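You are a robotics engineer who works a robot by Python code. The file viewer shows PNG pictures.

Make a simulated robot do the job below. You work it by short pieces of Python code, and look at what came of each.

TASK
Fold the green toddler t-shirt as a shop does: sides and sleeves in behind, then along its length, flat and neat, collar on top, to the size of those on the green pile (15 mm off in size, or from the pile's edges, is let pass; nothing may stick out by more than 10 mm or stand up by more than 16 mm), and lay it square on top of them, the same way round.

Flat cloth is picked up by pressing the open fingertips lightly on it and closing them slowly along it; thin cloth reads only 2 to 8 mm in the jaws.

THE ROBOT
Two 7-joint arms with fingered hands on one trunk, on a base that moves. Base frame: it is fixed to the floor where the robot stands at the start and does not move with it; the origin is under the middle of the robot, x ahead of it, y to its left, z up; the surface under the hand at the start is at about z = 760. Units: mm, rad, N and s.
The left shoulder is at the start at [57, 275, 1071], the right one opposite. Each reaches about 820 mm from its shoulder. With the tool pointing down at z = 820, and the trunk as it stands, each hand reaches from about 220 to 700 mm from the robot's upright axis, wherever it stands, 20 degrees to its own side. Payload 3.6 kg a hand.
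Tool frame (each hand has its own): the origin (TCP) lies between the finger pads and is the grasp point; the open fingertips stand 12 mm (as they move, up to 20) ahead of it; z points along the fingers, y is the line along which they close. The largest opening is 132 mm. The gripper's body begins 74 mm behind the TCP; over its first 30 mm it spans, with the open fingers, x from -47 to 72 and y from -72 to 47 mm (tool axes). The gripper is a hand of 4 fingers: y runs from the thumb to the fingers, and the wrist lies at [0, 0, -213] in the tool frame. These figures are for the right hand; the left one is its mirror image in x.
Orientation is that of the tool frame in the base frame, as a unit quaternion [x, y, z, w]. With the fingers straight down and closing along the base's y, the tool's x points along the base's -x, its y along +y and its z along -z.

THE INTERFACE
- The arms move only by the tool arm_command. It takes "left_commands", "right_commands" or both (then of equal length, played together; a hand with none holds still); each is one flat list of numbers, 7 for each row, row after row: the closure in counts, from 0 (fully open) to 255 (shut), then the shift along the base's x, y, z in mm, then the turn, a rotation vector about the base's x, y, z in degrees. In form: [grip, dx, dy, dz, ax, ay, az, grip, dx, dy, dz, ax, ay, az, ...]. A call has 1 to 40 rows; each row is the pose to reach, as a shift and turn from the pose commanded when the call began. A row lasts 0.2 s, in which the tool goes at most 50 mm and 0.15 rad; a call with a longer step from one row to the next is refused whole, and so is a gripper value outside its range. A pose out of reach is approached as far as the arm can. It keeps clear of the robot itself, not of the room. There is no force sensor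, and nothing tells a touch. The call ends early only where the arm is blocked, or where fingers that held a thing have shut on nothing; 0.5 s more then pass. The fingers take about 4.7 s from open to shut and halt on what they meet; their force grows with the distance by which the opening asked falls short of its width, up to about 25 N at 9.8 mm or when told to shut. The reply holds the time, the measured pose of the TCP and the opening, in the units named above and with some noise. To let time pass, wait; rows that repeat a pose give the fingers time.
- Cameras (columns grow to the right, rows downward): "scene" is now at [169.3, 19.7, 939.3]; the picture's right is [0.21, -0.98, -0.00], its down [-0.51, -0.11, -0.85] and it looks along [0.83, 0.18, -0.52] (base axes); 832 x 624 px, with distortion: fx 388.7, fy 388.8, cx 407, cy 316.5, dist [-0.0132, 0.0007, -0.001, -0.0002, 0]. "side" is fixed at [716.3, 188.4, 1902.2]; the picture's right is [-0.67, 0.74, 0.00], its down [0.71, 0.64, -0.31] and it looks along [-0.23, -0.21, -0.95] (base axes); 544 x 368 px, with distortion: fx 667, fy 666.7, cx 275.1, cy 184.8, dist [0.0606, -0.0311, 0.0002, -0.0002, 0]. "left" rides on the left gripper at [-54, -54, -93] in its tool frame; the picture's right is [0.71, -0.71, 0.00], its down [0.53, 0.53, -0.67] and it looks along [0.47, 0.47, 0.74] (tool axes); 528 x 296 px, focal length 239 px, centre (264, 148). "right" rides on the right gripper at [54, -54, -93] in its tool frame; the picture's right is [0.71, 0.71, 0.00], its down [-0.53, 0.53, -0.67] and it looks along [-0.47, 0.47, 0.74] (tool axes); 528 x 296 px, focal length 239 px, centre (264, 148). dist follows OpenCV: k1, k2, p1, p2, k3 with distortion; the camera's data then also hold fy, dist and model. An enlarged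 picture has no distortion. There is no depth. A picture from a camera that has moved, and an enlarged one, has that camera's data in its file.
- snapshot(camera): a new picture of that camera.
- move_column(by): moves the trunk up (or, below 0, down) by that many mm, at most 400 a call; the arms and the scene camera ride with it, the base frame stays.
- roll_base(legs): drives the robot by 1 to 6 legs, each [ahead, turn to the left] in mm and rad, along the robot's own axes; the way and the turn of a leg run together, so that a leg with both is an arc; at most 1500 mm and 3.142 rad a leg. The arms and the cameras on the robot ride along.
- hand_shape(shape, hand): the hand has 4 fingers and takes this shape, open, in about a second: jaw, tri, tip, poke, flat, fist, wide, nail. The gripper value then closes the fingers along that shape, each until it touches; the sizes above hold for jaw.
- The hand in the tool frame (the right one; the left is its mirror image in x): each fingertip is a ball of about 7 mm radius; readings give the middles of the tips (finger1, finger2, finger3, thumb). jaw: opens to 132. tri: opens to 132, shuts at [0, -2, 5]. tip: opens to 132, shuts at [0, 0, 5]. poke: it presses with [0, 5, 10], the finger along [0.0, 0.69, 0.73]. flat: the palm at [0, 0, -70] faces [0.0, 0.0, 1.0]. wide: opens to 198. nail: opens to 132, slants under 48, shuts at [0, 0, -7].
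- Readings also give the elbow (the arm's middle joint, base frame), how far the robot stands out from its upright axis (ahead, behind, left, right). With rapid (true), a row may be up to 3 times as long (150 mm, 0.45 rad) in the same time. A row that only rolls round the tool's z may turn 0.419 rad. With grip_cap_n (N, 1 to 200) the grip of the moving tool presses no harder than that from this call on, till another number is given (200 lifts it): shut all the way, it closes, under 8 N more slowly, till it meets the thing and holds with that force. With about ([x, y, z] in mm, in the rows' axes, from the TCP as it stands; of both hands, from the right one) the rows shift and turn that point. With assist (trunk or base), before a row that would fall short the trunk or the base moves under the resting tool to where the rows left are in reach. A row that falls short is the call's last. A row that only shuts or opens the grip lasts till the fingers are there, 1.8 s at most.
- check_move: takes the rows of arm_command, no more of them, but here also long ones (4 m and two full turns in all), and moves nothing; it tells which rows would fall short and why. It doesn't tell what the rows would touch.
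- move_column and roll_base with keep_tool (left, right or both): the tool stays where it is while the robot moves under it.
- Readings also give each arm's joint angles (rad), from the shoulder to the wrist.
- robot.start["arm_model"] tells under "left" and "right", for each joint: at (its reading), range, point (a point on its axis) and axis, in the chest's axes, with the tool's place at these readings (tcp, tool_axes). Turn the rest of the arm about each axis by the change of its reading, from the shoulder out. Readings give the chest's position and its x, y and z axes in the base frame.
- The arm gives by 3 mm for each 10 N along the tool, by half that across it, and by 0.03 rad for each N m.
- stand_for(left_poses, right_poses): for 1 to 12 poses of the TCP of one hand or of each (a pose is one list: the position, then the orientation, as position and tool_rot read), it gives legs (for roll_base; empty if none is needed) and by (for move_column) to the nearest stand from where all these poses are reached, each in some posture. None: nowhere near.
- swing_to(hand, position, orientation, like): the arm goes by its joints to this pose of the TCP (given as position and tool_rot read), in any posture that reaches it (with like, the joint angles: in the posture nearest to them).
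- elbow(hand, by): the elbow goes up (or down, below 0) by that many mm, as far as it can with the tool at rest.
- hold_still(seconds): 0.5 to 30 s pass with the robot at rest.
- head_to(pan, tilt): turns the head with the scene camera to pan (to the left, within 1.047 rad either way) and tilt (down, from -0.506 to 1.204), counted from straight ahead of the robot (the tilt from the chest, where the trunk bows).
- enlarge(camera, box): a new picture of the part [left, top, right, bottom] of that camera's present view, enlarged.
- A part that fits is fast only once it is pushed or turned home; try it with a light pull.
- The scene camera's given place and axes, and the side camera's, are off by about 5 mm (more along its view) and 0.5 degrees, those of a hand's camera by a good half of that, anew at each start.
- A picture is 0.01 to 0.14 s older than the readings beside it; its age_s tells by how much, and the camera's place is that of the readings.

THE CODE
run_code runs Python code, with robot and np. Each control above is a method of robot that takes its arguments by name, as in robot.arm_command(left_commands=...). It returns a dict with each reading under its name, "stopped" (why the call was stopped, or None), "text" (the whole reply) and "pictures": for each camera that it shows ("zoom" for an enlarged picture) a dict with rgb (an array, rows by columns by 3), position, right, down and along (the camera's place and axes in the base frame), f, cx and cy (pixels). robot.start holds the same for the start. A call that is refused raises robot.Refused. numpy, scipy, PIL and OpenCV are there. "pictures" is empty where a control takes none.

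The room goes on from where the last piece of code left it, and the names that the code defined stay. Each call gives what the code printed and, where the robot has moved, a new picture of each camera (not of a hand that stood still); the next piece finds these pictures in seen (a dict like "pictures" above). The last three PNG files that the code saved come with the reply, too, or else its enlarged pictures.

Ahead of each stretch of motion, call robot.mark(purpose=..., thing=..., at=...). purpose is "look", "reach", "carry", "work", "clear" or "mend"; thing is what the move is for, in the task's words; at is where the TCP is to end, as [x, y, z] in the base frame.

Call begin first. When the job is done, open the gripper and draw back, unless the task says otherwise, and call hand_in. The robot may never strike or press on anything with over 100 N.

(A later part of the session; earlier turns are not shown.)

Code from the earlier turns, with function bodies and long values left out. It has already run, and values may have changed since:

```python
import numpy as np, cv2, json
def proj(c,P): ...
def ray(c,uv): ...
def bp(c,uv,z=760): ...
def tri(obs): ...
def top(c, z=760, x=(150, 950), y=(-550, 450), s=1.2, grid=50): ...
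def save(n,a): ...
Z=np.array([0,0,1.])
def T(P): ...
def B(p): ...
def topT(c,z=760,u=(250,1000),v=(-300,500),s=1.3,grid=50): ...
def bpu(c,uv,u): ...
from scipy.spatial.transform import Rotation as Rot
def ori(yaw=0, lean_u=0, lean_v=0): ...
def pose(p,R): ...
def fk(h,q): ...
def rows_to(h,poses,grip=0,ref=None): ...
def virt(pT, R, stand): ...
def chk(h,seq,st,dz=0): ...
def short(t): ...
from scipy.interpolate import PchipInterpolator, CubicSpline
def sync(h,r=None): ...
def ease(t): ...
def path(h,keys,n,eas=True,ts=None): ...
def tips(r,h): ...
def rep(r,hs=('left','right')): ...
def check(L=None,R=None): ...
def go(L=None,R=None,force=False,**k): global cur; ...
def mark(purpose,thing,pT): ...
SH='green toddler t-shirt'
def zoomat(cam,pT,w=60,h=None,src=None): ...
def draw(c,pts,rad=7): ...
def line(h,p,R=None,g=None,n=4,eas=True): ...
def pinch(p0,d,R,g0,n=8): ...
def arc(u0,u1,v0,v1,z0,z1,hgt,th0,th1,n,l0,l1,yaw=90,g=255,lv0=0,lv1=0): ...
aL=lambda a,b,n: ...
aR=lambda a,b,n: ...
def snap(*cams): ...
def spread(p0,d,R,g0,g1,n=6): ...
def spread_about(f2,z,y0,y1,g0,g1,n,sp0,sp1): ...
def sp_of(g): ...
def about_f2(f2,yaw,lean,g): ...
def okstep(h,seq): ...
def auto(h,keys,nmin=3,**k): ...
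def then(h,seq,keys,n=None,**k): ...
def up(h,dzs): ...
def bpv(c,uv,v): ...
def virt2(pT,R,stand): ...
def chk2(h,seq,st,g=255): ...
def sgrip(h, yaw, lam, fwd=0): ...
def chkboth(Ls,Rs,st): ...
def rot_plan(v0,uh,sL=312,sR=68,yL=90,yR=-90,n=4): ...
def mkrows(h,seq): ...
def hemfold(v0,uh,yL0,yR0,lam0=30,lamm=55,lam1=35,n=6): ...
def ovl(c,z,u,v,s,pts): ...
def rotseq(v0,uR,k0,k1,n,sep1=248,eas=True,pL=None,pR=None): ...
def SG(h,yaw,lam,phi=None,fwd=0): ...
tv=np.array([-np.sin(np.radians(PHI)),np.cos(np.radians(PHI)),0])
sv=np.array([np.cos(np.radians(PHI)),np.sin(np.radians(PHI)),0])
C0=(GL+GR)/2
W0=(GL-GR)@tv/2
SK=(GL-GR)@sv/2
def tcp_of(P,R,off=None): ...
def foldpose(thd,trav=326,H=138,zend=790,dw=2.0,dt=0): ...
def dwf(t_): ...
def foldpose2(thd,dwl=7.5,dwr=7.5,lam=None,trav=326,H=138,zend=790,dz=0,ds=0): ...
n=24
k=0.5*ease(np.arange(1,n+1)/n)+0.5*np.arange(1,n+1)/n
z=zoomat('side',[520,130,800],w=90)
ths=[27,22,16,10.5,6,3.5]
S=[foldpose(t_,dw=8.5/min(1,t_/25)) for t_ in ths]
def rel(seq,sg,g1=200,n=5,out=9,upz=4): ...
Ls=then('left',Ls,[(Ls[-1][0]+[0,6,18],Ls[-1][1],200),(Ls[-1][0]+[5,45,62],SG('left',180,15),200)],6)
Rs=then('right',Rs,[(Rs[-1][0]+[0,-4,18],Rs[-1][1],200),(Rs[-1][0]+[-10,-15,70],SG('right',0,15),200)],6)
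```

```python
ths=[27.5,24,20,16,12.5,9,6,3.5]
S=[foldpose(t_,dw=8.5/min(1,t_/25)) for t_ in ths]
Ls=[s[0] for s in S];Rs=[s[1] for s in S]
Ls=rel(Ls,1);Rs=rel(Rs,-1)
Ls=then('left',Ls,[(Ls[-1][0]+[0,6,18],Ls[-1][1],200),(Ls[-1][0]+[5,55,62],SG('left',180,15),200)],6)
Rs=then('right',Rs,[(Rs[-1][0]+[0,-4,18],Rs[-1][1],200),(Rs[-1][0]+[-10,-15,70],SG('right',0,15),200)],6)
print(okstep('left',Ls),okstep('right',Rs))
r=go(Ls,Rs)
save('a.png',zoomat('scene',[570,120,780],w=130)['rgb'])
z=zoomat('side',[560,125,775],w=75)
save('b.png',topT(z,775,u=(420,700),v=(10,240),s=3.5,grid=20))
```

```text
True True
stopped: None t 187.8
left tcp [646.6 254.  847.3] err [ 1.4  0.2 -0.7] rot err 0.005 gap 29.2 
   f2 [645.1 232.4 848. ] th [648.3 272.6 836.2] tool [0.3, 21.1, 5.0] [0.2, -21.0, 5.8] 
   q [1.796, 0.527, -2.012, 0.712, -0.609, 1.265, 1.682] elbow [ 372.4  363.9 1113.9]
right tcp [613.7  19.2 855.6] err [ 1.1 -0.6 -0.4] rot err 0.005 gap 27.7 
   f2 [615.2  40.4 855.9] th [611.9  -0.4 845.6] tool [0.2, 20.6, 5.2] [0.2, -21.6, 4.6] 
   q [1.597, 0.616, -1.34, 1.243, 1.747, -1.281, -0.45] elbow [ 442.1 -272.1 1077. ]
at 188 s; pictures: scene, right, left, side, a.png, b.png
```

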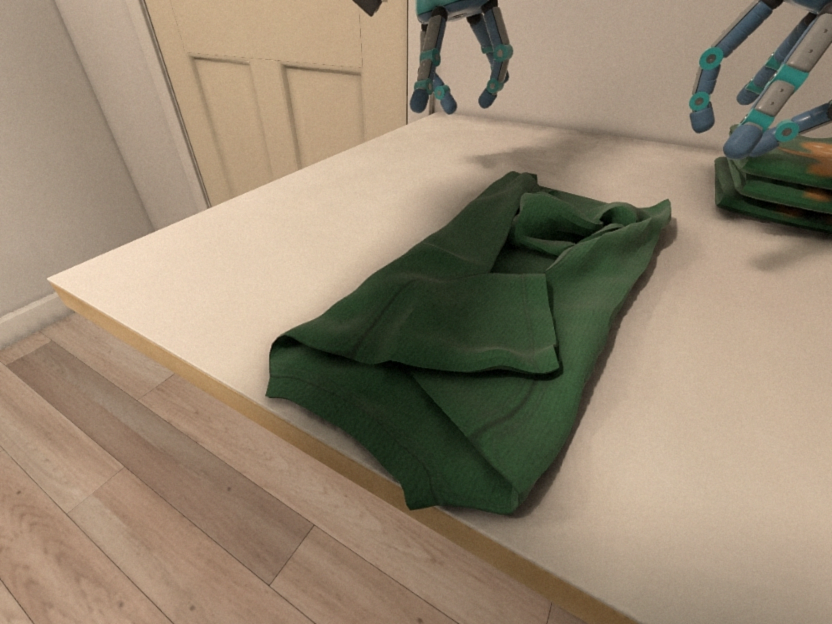

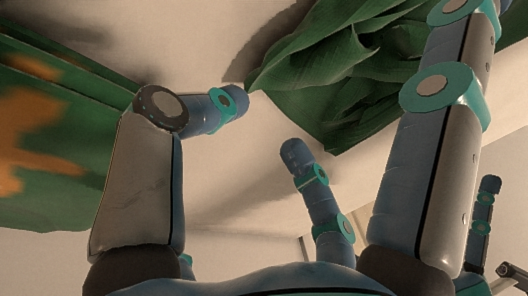

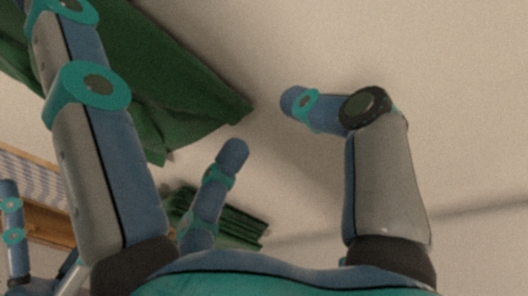

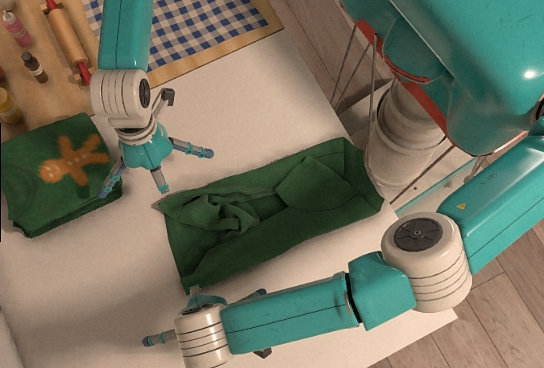

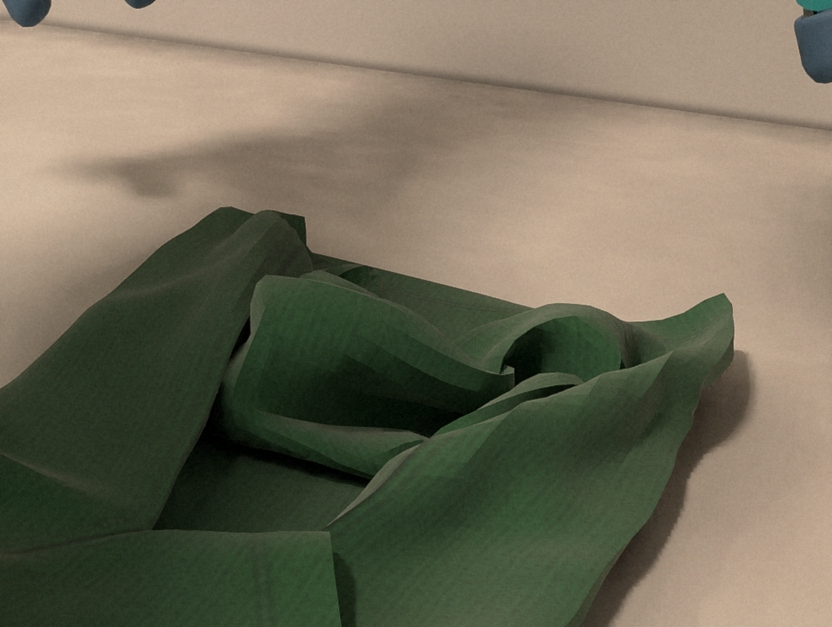

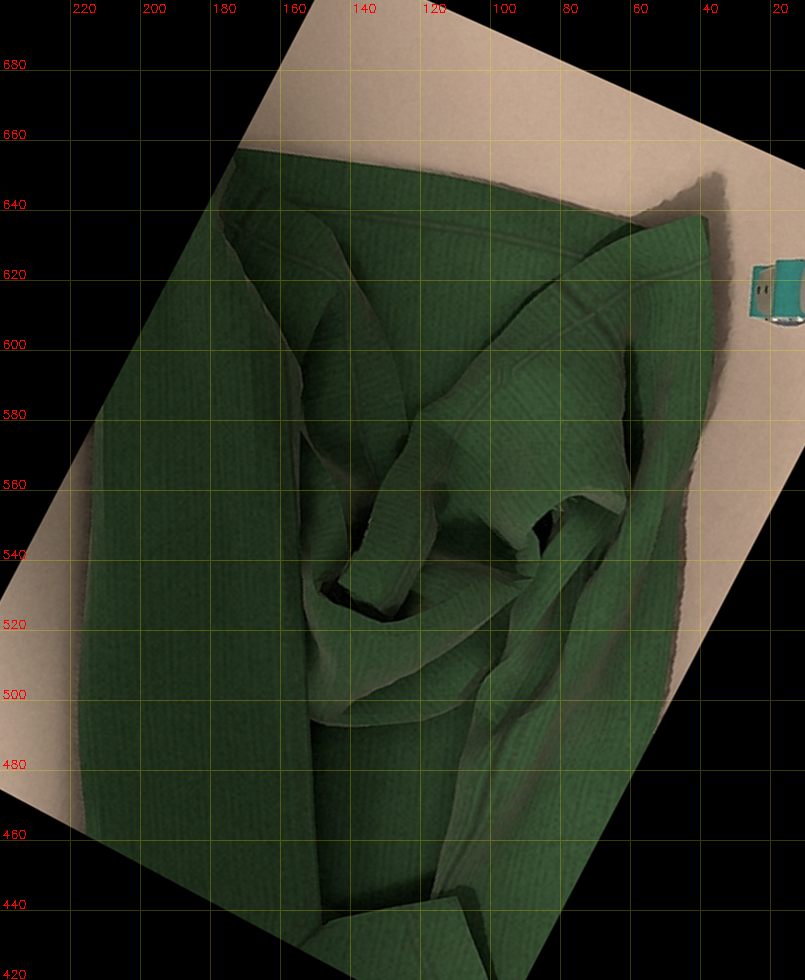

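```python
zr=robot.enlarge(camera='right',box=[235,0,435,160])['pictures']['zoom']
zs=zoomat('scene',[560,120,785],w=75)
zd=zoomat('side',[570,125,780],w=62)
def br(im,g=1.9): return np.clip(255*(im/255.)**0.8*g*0.8,0,255).astype(np.uint8)
save('a.png',br(zr['rgb']));save('b.png',br(zs['rgb']));save('c.png',br(cv2.resize(zd['rgb'],None,fx=2,fy=2,interpolation=cv2.INTER_CUBIC)))
print(zr['rgb'].shape,zs['rgb'].shape,zd['rgb'].shape,T(zr['position']),T(zs['position']),T(zd['position']))
```

```text
(296, 528, 3) (627, 832, 3) (371, 544, 3) [554.4 -52.1 931.6] [196.1  77.  928.1] [ 607.2  424.1 1902.2]
at 188 s; pictures: a.png, b.png, c.png
```

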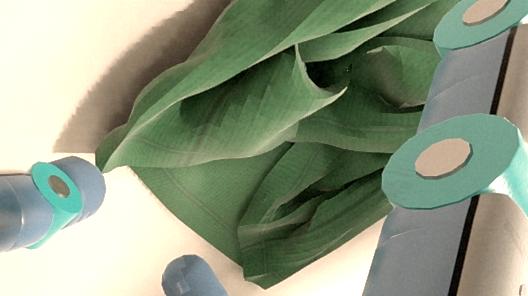

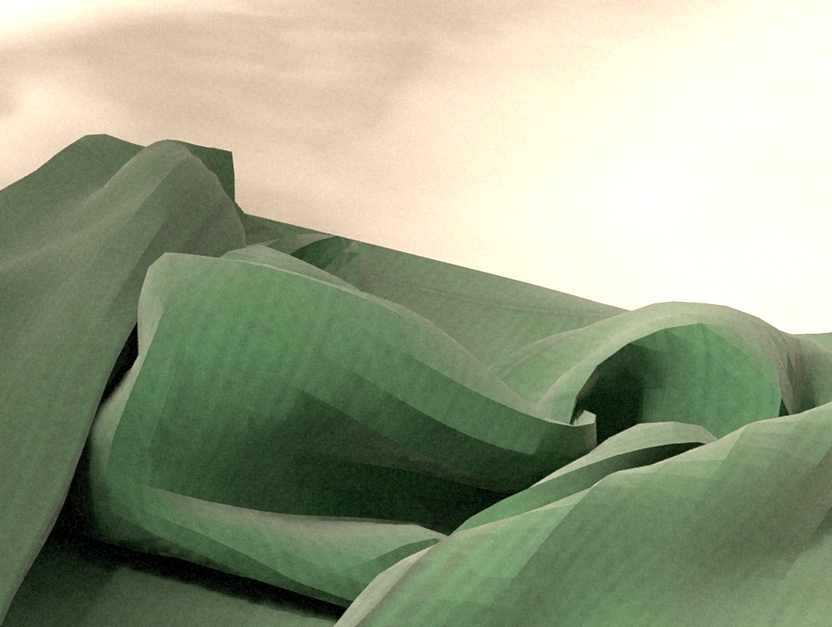

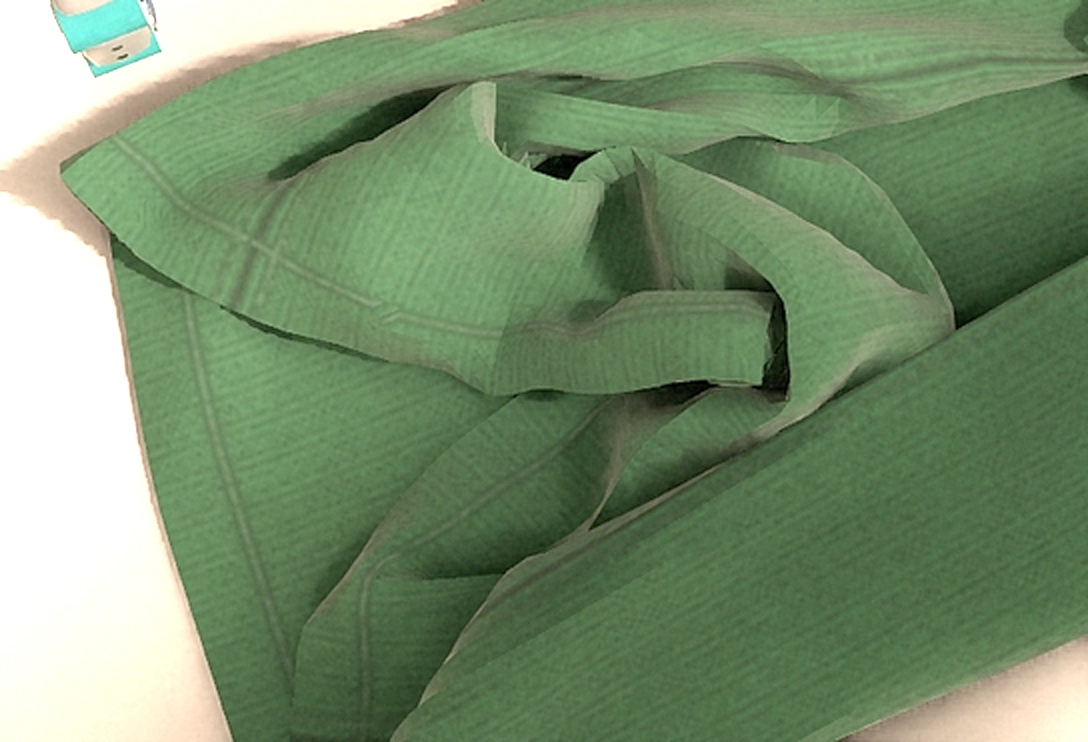

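```python
mark('mend',SH,[548,128,828])
Rs=auto('right',[([548,127,828],ori(-10),197)],nmin=8)
r=go(None,Rs)
zr=robot.enlarge(camera='right',box=[170,30,400,200])['pictures']['zoom']
save('a.png',br(zr['rgb'],1.6))
save('b.png',br(ovl(seen['right'],778,(470,680),(30,220),4,tips(r,'right')),1.6))
```

```text
stopped: None t 189.7
right tcp [548.6 127.5 827.6] err [ 0.6  0.5 -0.4] rot err 0.005 gap 29.2 
   f2 [553.1 148.8 823.1] th [544.7 106.3 822.9] tool [-0.7, 21.7, 4.6] [0.2, -21.6, 4.6] 
   q [1.73, 0.187, -1.452, 0.97, 1.712, -1.435, -0.173] elbow [ 423.3 -134.1 1076. ]
at 190 s; pictures: scene, right, side, a.png, b.png
```

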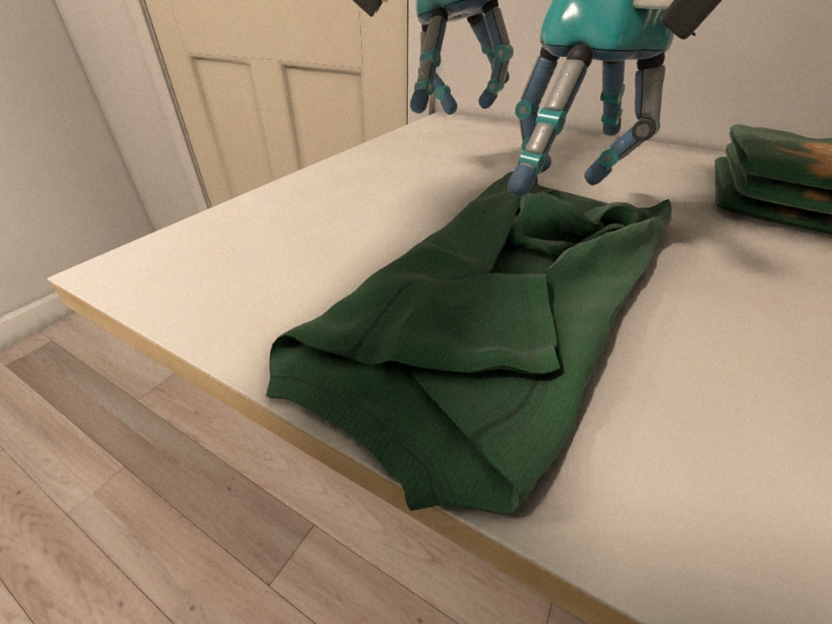

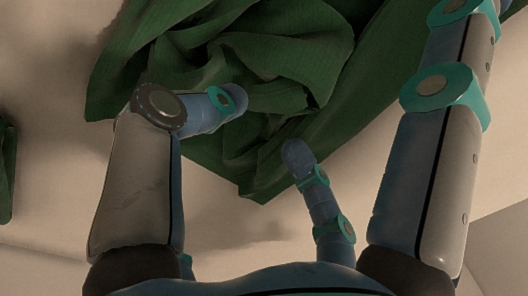

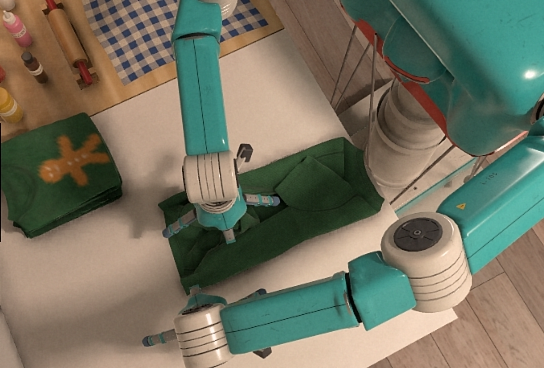

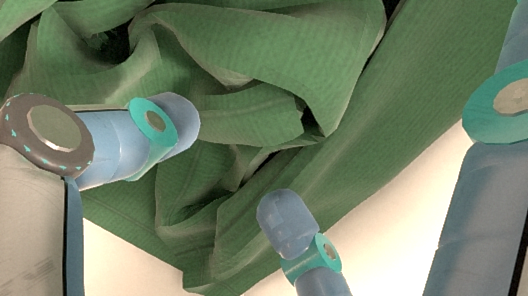

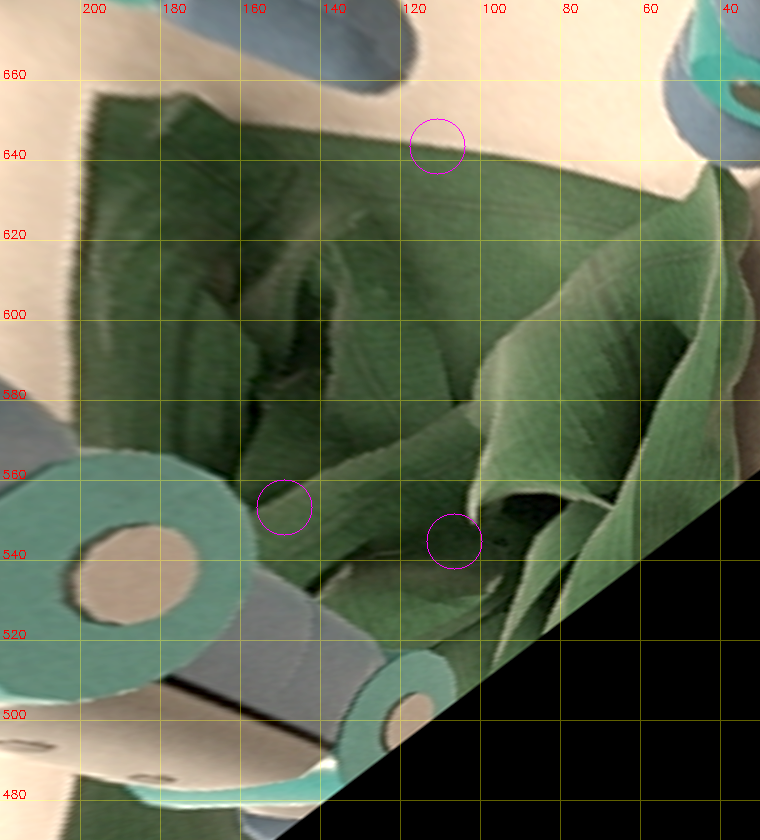

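```python
print(tri([(zr,(303,136)),(zd,(378.5,192.5))]))
print(tri([(zr,(299,106)),(zd,(386,148))]))
print(tri([(zr,(325,136)),(zd,(394,200))]))
zd2=zoomat('side',[570,125,780],w=62)
save('a.png',br(cv2.resize(zr['rgb'],None,fx=2,fy=2,interpolation=cv2.INTER_CUBIC),1.7))
```

```text
(array([554.2, -44.6, 797.8]), [0.4142409330753175, 0.4142409330752568])
(array([540.3, -52.8, 805.4]), [0.6074947472567883, 0.6074947472568218])
(array([552.2, -37.8, 798.4]), [0.7458259241924162, 0.7458259241924807])
at 190 s; pictures: a.png
```

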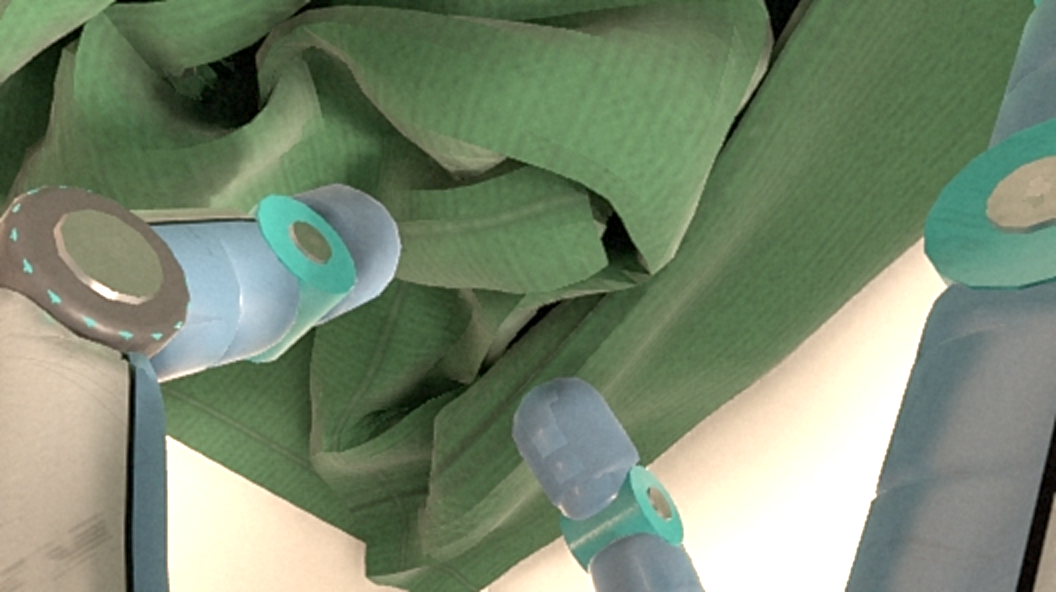

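```python
R0=ori(-14)
p0=np.array([549,128,783.5])
Rs=path('right',[(p0+[0,0,22],R0,205),(p0,R0,205)],7,ts=[0.5,1])+pinch(p0,[0,0,-1],R0,205,6)[1:]
r=go(None,Rs)
zr=robot.enlarge(camera='right',box=[170,30,400,200])['pictures']['zoom']
save('a.png',br(zr['rgb'],1.6))
save('b.png',br(zoomat('scene',[560,120,785],w=90)['rgb'],1.6))
```

```text
stopped: None t 193.5
right tcp [550.2 128.3 782.4] err [ 1.2  0.3 -0.1] rot err 0.008 gap 9.4 
   f2 [551.4 131.9 780.7] th [548.  121.6 779.4] tool [-0.3, 3.8, 1.7] [0.6, -7.1, 3.0] 
   q [1.674, 0.14, -1.508, 0.915, 1.696, -1.363, -0.131] elbow [ 420.6 -126.7 1052.2]
at 194 s; pictures: scene, right, side, a.png, b.png
```

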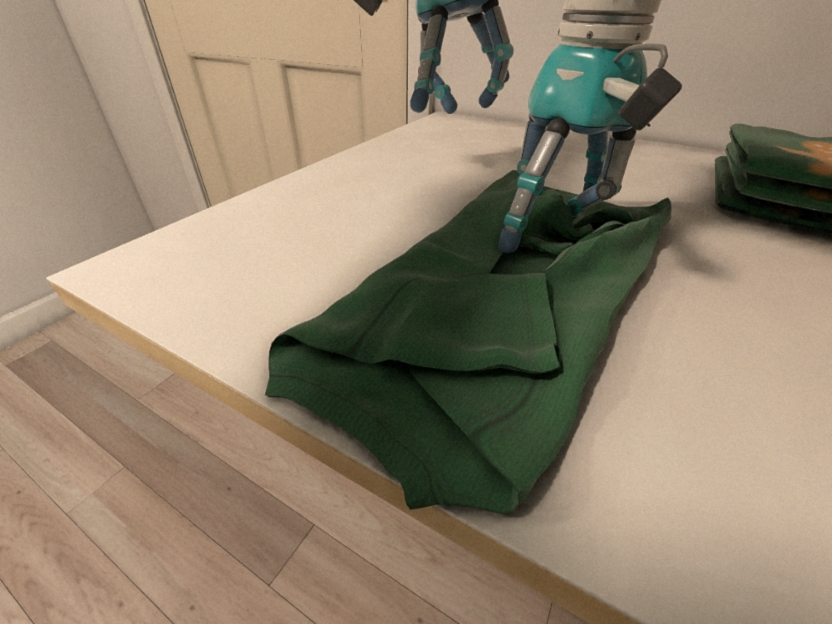

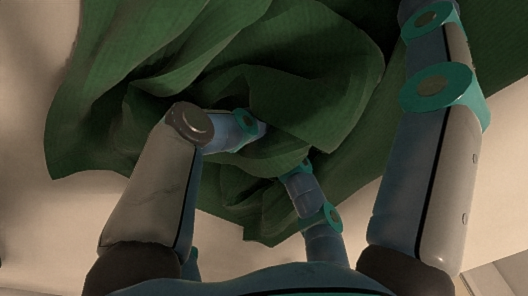

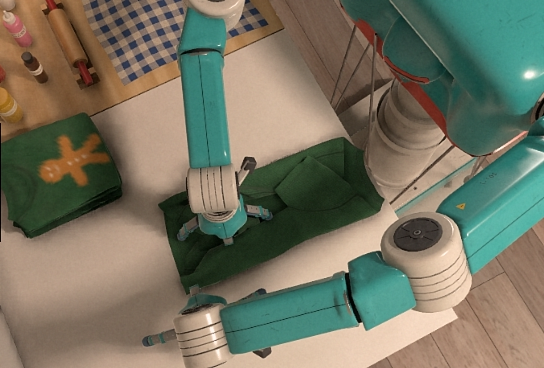

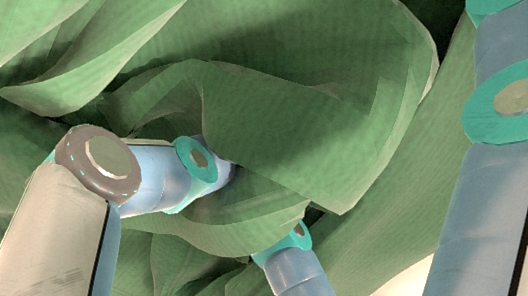

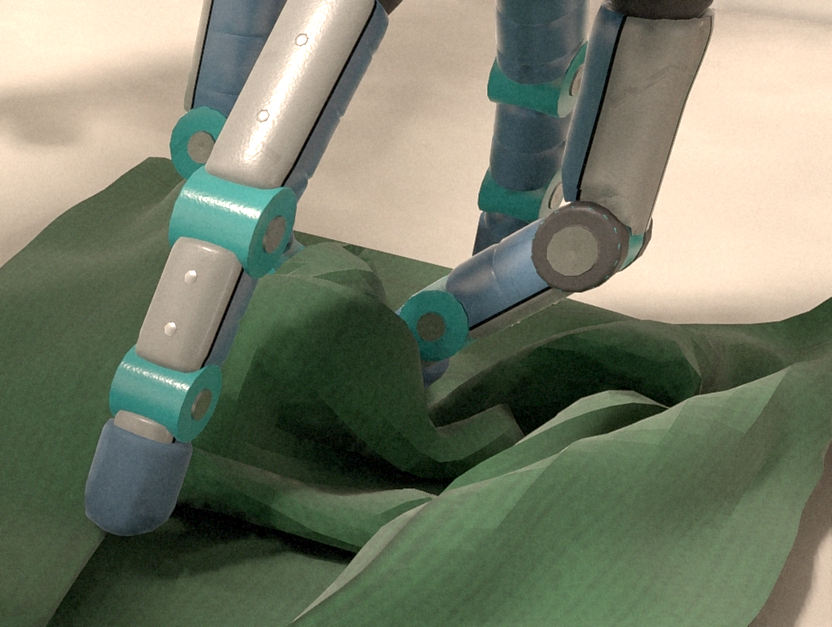

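```python
mark('mend',SH,[625,105,806])
Rs=path('right',[([565,126,803],R0,255),([622,108,808],ori(-10),255)],10,ts=[0.35,1])
r=go(None,Rs)
save('b.png',br(zoomat('scene',[580,120,785],w=110)['rgb'],1.5))
z=zoomat('side',[560,125,775],w=85)
save('a.png',br(topT(z,775,u=(420,700),v=(10,240),s=3.5,grid=20),1.5))
```

```text
NOT MOVED: right hand would fall short: row 9, 10 (row 9: the arm would meet the robot's body; short by 5.0 mm and 0.0 rad; the last pose is in reach with the trunk moved by -50.0 mm; with assist the robot looks for a place from which the rows are in reach)
at 194 s; pictures: scene, side, b.png, a.png
```

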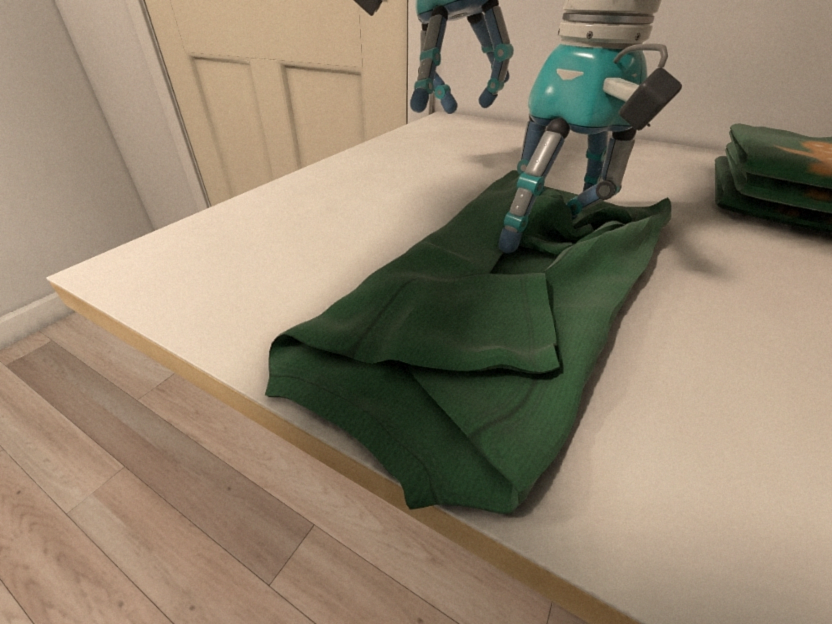

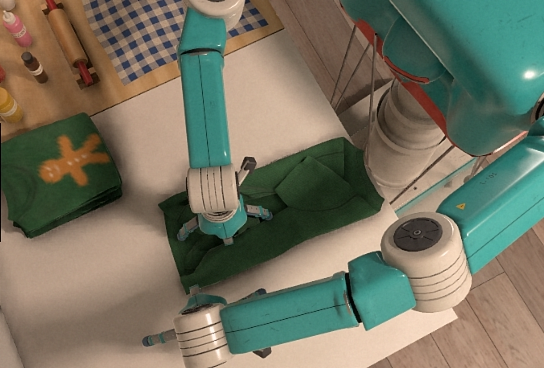

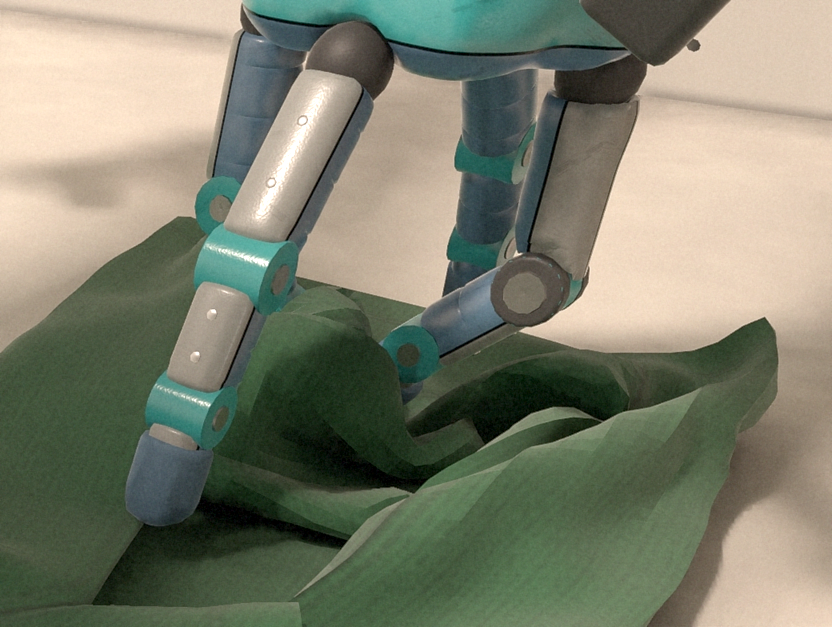

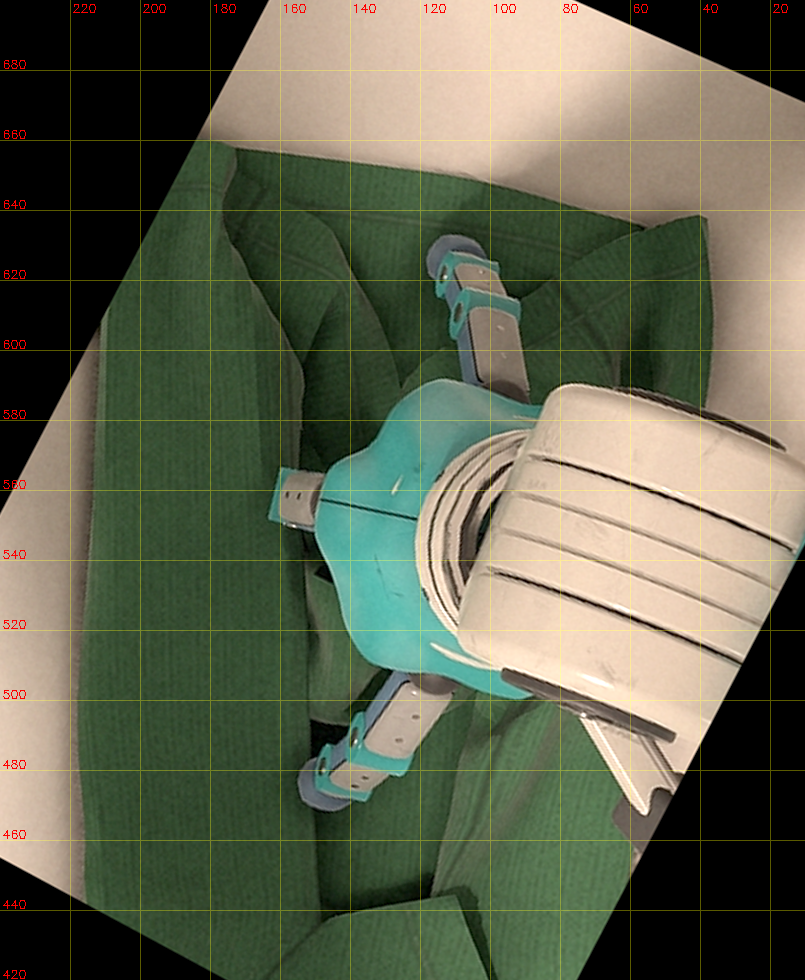

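```python
def YL(yaw,lv,y0=0): return Rot.from_rotvec(Z*np.radians(yaw))*ori(y0,0,lv)
Rs=path('right',[([565,126,803],YL(-19,4),255),([620,108,808],YL(-40,16),255)],10,ts=[0.35,1])
r=go(None,Rs)
save('b.png',br(zoomat('scene',[580,120,785],w=110)['rgb'],1.5))
z=zoomat('side',[560,125,775],w=85)
save('a.png',br(topT(z,775,u=(420,700),v=(10,240),s=3.5,grid=20),1.5))
```

```text
stopped: None t 196.0
right tcp [620.5 108.2 807.1] err [ 0.5  0.2 -0.9] rot err 0.004 gap 9.4 
   f2 [623.4 111.2 806.5] th [616.8 104.3 802.9] tool [-0.3, 3.8, 1.7] [0.3, -6.3, 2.6] 
   q [1.651, 0.332, -1.487, 1.047, 1.606, -1.122, 0.291] elbow [ 437.9 -183.  1062.9]
at 196 s; pictures: scene, right, side, b.png, a.png
```

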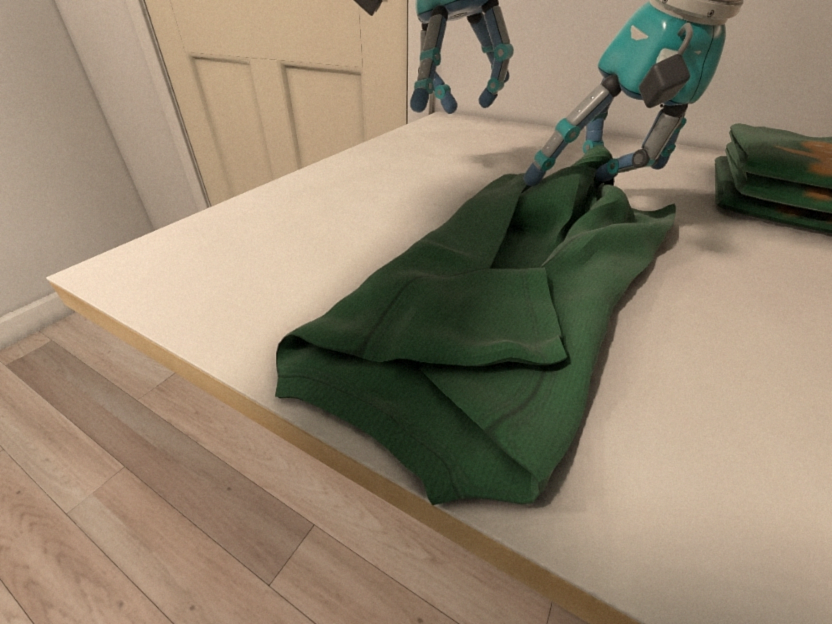

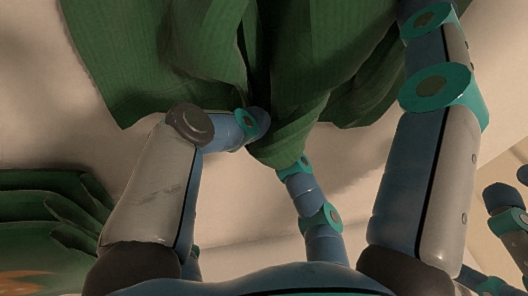

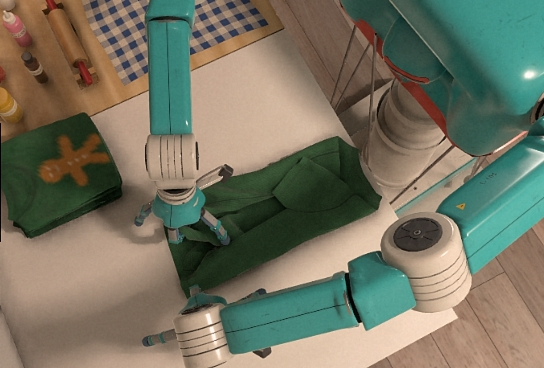

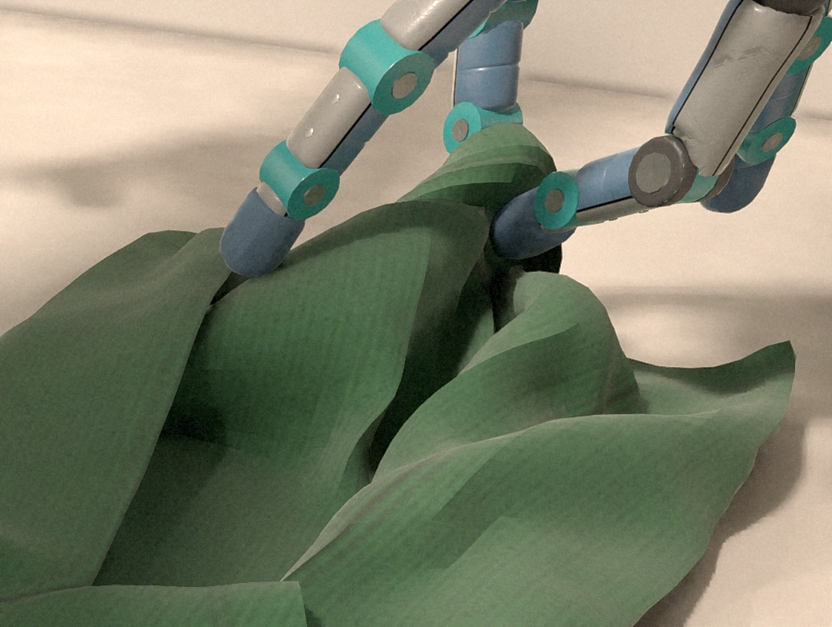

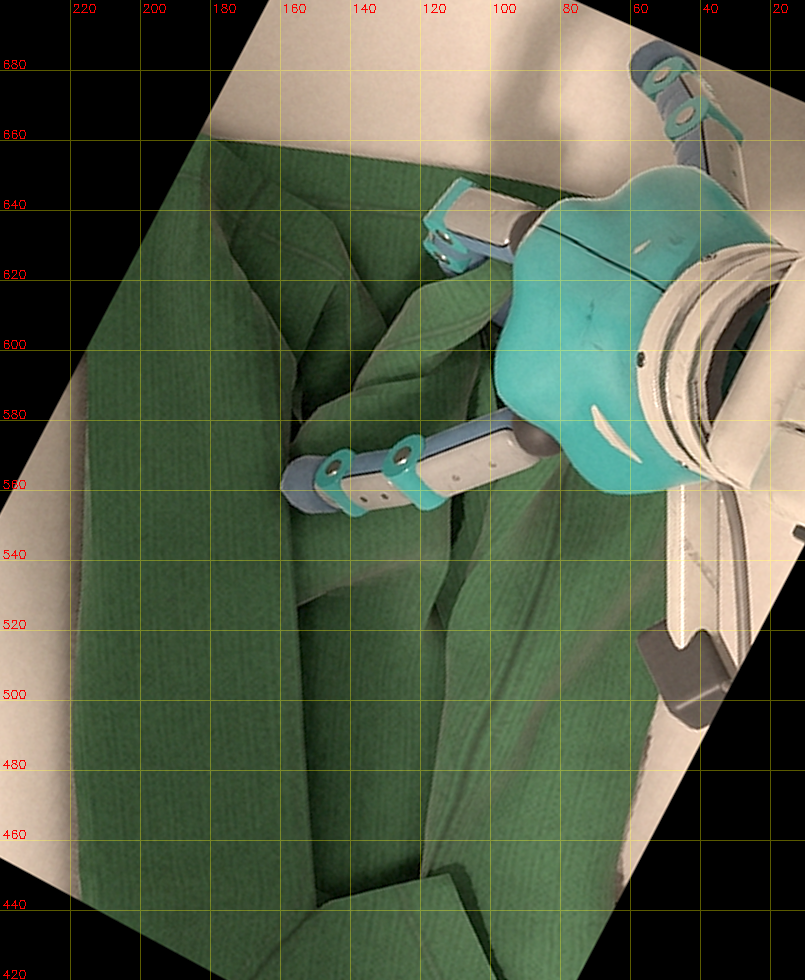

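```python
mark('mend',SH,[616,56,803])
Rs=path('right',[([616,56,803],YL(-10,14),255)],8)
r=go(None,Rs)
save('b.png',br(zoomat('scene',[580,120,785],w=110)['rgb'],1.5))
z=zoomat('side',[560,135,775],w=100)
save('a.png',br(topT(z,775,u=(420,700),v=(0,240),s=3.5,grid=20),1.5))
```

```text
stopped: None t 198.1
right tcp [617.3  56.4 802.7] err [ 1.3  0.4 -0.3] rot err 0.006 gap 9.4 
   f2 [618.3  60.4 802. ] th [616.   51.1 798.6] tool [-0.3, 3.8, 1.7] [0.3, -6.3, 2.6] 
   q [1.566, 0.466, -1.401, 1.11, 1.691, -1.197, -0.353] elbow [ 443.3 -231.2 1050.2]
at 198 s; pictures: scene, right, side, b.png, a.png
```

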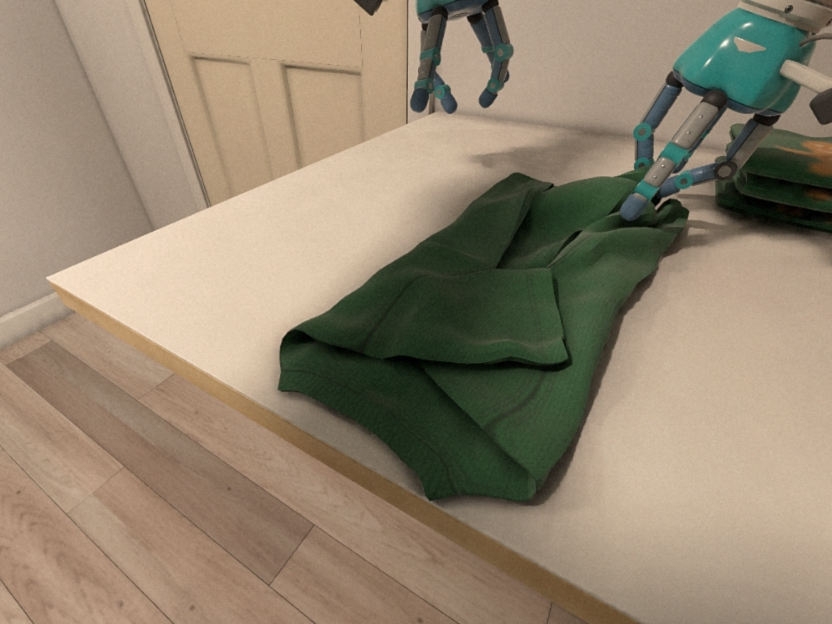

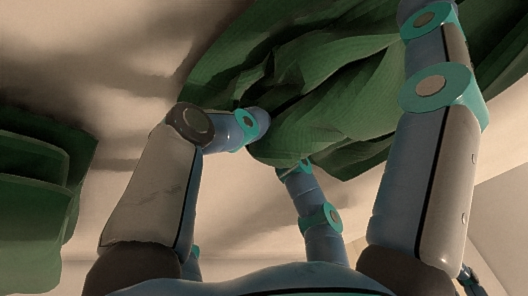

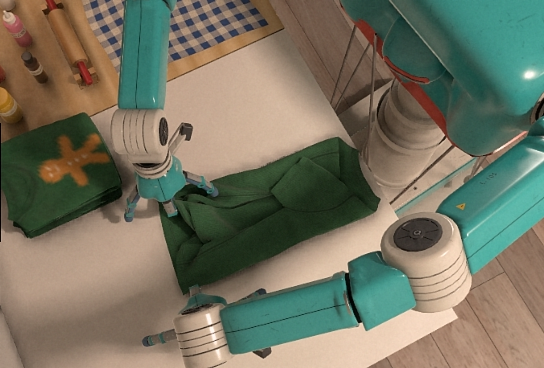

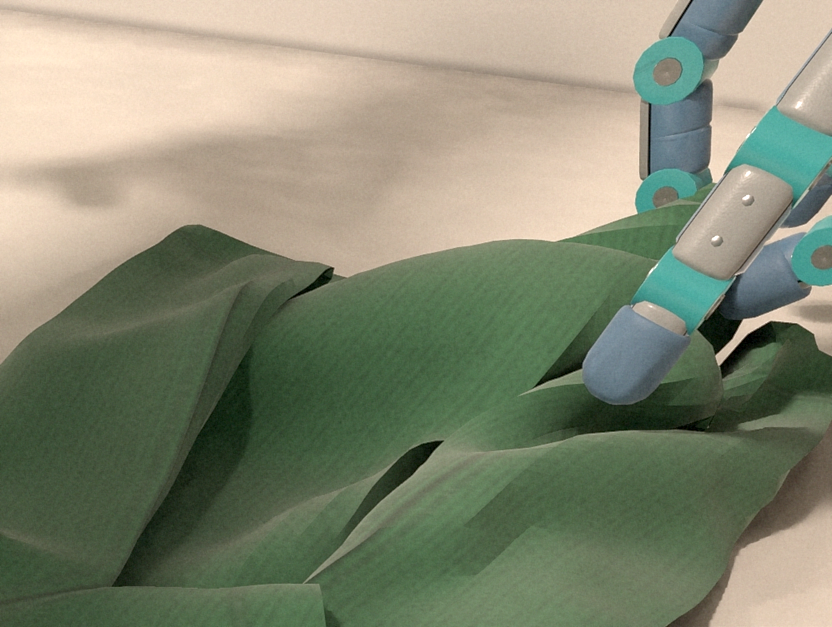

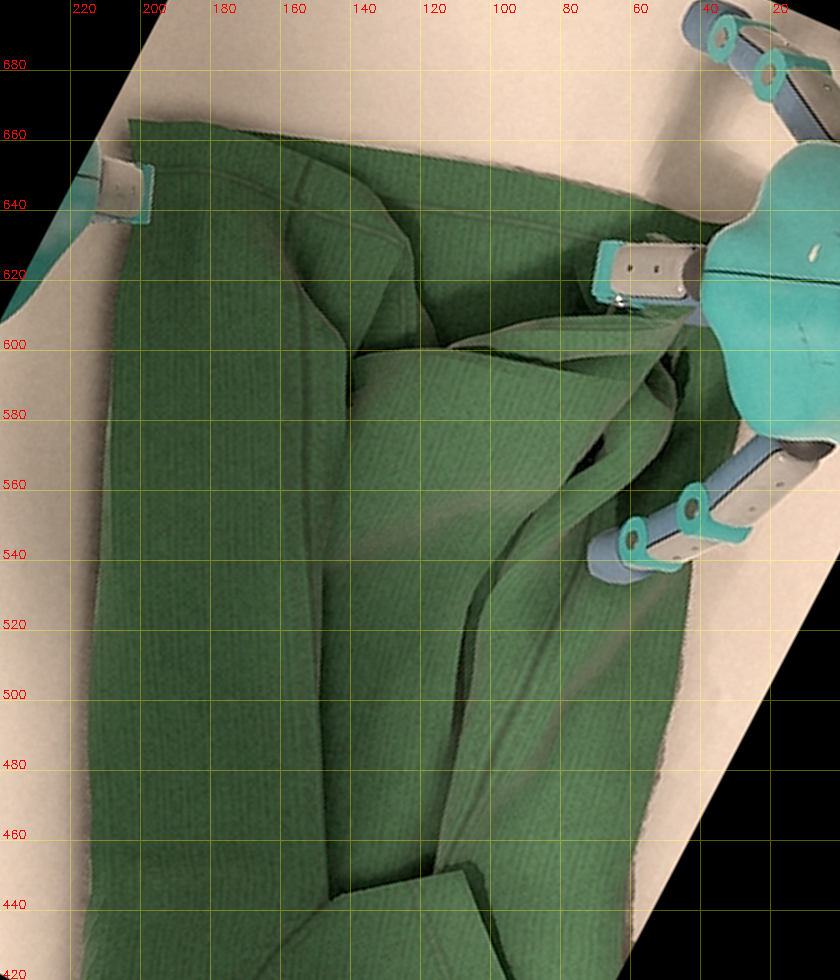

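```python
p=snap('left','right')
zl=zoomat('left',[645,145,775],w=75,src=p)
zd=zoomat('side',[635,140,780],w=40)
zs=zoomat('scene',[640,145,778],w=50)
def big(im,f=2): return cv2.resize(im,None,fx=f,fy=f,interpolation=cv2.INTER_CUBIC)
save('a.png',br(big(zl['rgb']),1.7));save('b.png',br(big(zd['rgb']),1.7));save('c.png',br(zs['rgb'],1.7))
```

```text
at 198 s; pictures: a.png, b.png, c.png
```

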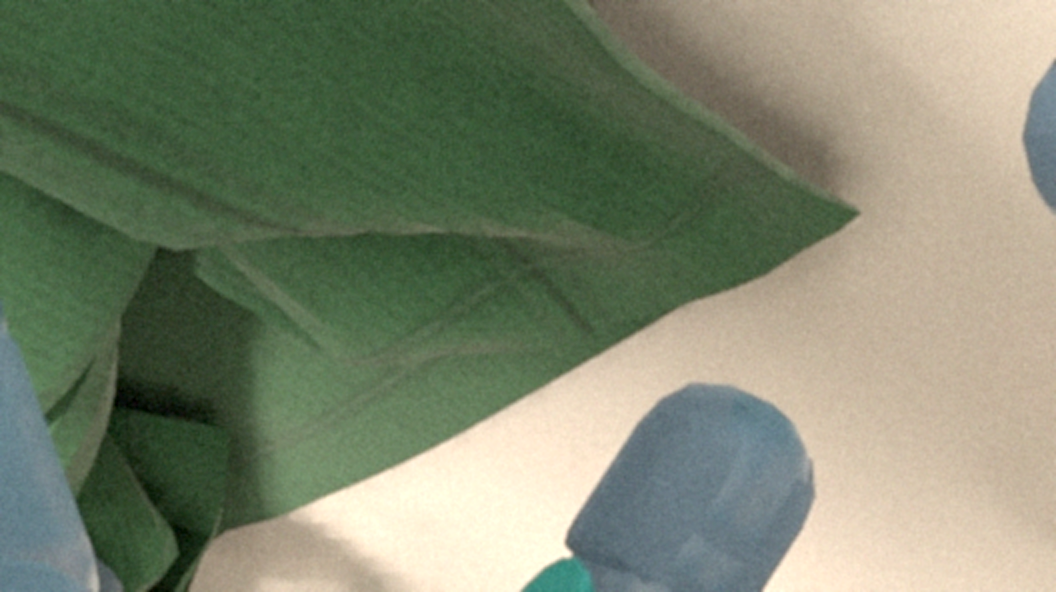

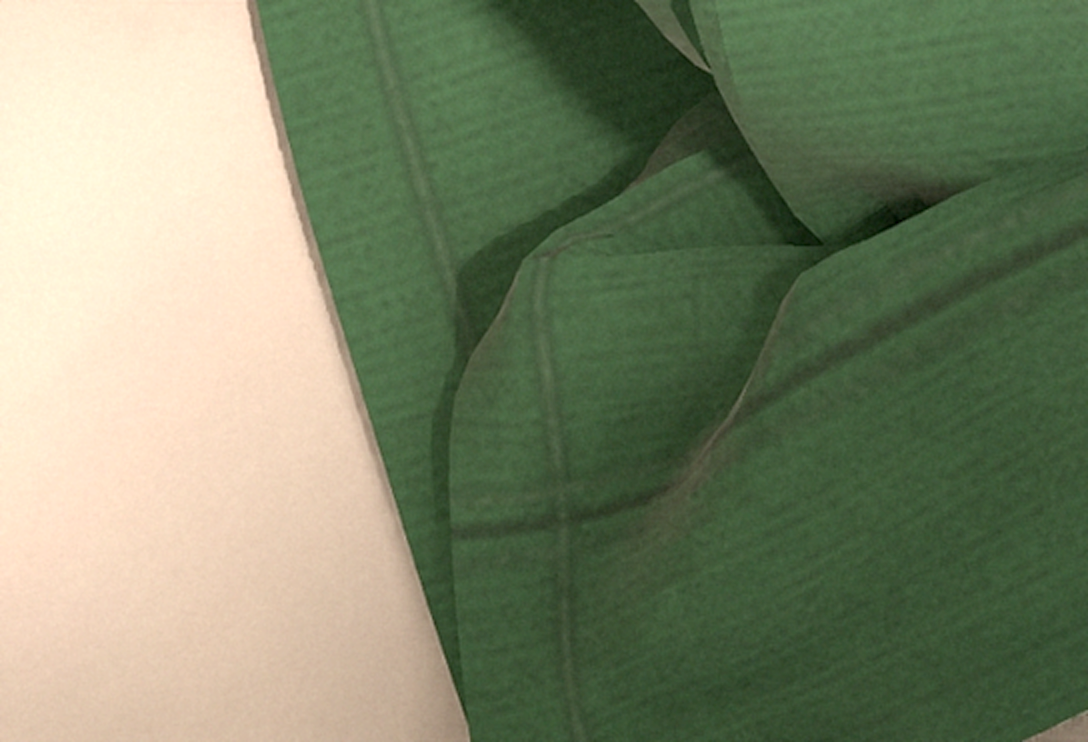

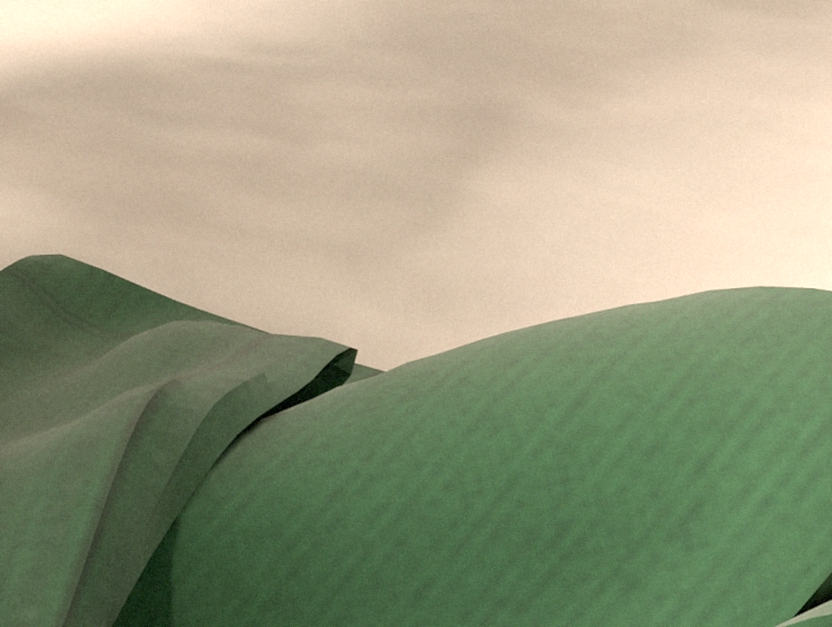

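```python
def triT(o):
    P,e=tri(o);return T(P),np.round(e,1)
print('cross',triT([(zl,(263.5,135)),(zd,(281,259))]))
print('seam end',triT([(zl,(297.5,167.5)),(zd,(226,266.5))]))
print('kink',triT([(zl,(172,181)),(zd,(265,130))]),triT([(zs,(355,350)),(zd,(265,130))]),triT([(zs,(355,350)),(zl,(172,181))]))
print('flap crest',triT([(zl,(88,124)),(zd,(400,137))]))
print('corner L',T(bp(zl,(429,106),768)))
print('front hem',T(bp(zl,(115,264),762)),T(bp(zl,(225,217),762)),T(bp(zd,(190,220),762)),T(bp(zd,(150,100),762)))
```

```text
cross (array([640.7, 157.3, 780.5]), array([0.9, 0.9]))
seam end (array([653.8, 152.4, 779.8]), array([0.8, 0.8]))
kink (array([629.9, 127.8, 788.2]), array([1.1, 1.1])) (array([628. , 138.2, 780.6]), array([12.2, 12.2])) (array([623.5, 143.9, 787.6]), array([10.2, 10.2]))
flap crest (array([602.2, 148.1, 799.7]), array([0.3, 0.3]))
corner L [668.6 188.9 768. ]
front hem [640.3  16.1 762. ] [656.1  84.9 762. ] [658.4 133.3 762. ] [654.3 100.2 762. ]
at 198 s; pictures: none, as the robot has not moved
```

```python
mark('mend',SH,[621,151,812])
RLp=YL(24,-9,180)
Rs=path('right',[([616,52,799],YL(-8,38),255)],8);Rs+= [Rs[-1]]*3
Ls=path('left',[([632,200,838],YL(10,-12,180),203),([621,152,813],RLp,205)],11)
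print(okstep('left',Ls),okstep('right',Rs))
r=go(Ls,Rs)
if r:
    zl2=robot.enlarge(camera='left',box=[150,40,380,200])['pictures']['zoom']
    save('a.png',br(big(zl2['rgb']),1.7))
    save('b.png',br(zoomat('scene',[615,130,795],w=100)['rgb'],1.5))
    print(tips(r,'left'))
```

```text
True True
stopped: None t 200.6
left tcp [621.7 151.5 812.8] err [ 0.7 -0.5 -0.2] rot err 0.005 gap 25.7 
   f2 [629.4 133.1 810.8] th [613.9 168.6 804.7] tool [-0.4, 19.4, 5.1] [-0.3, -19.9, 5.0] 
   q [1.958, 0.354, -2.227, 0.998, -0.574, 0.932, 2.466] elbow [ 371.9  300.9 1146.1]
right tcp [617.   52.2 798.3] err [ 1.   0.2 -0.7] rot err 0.004 gap 9.0 
   f2 [617.9  56.1 799.3] th [616.3  48.9 792.4] tool [-0.3, 3.8, 1.7] [0.3, -6.3, 2.6] 
   q [1.349, 0.663, -1.272, 1.34, 1.742, -0.841, -0.518] elbow [ 432.  -310.9 1008.9]
[[536.  114.3 818.7]
 [629.4 133.1 810.8]
 [710.4 192.5 822.5]
 [613.9 168.6 804.7]]
at 201 s; pictures: scene, right, left, side, a.png, b.png
```

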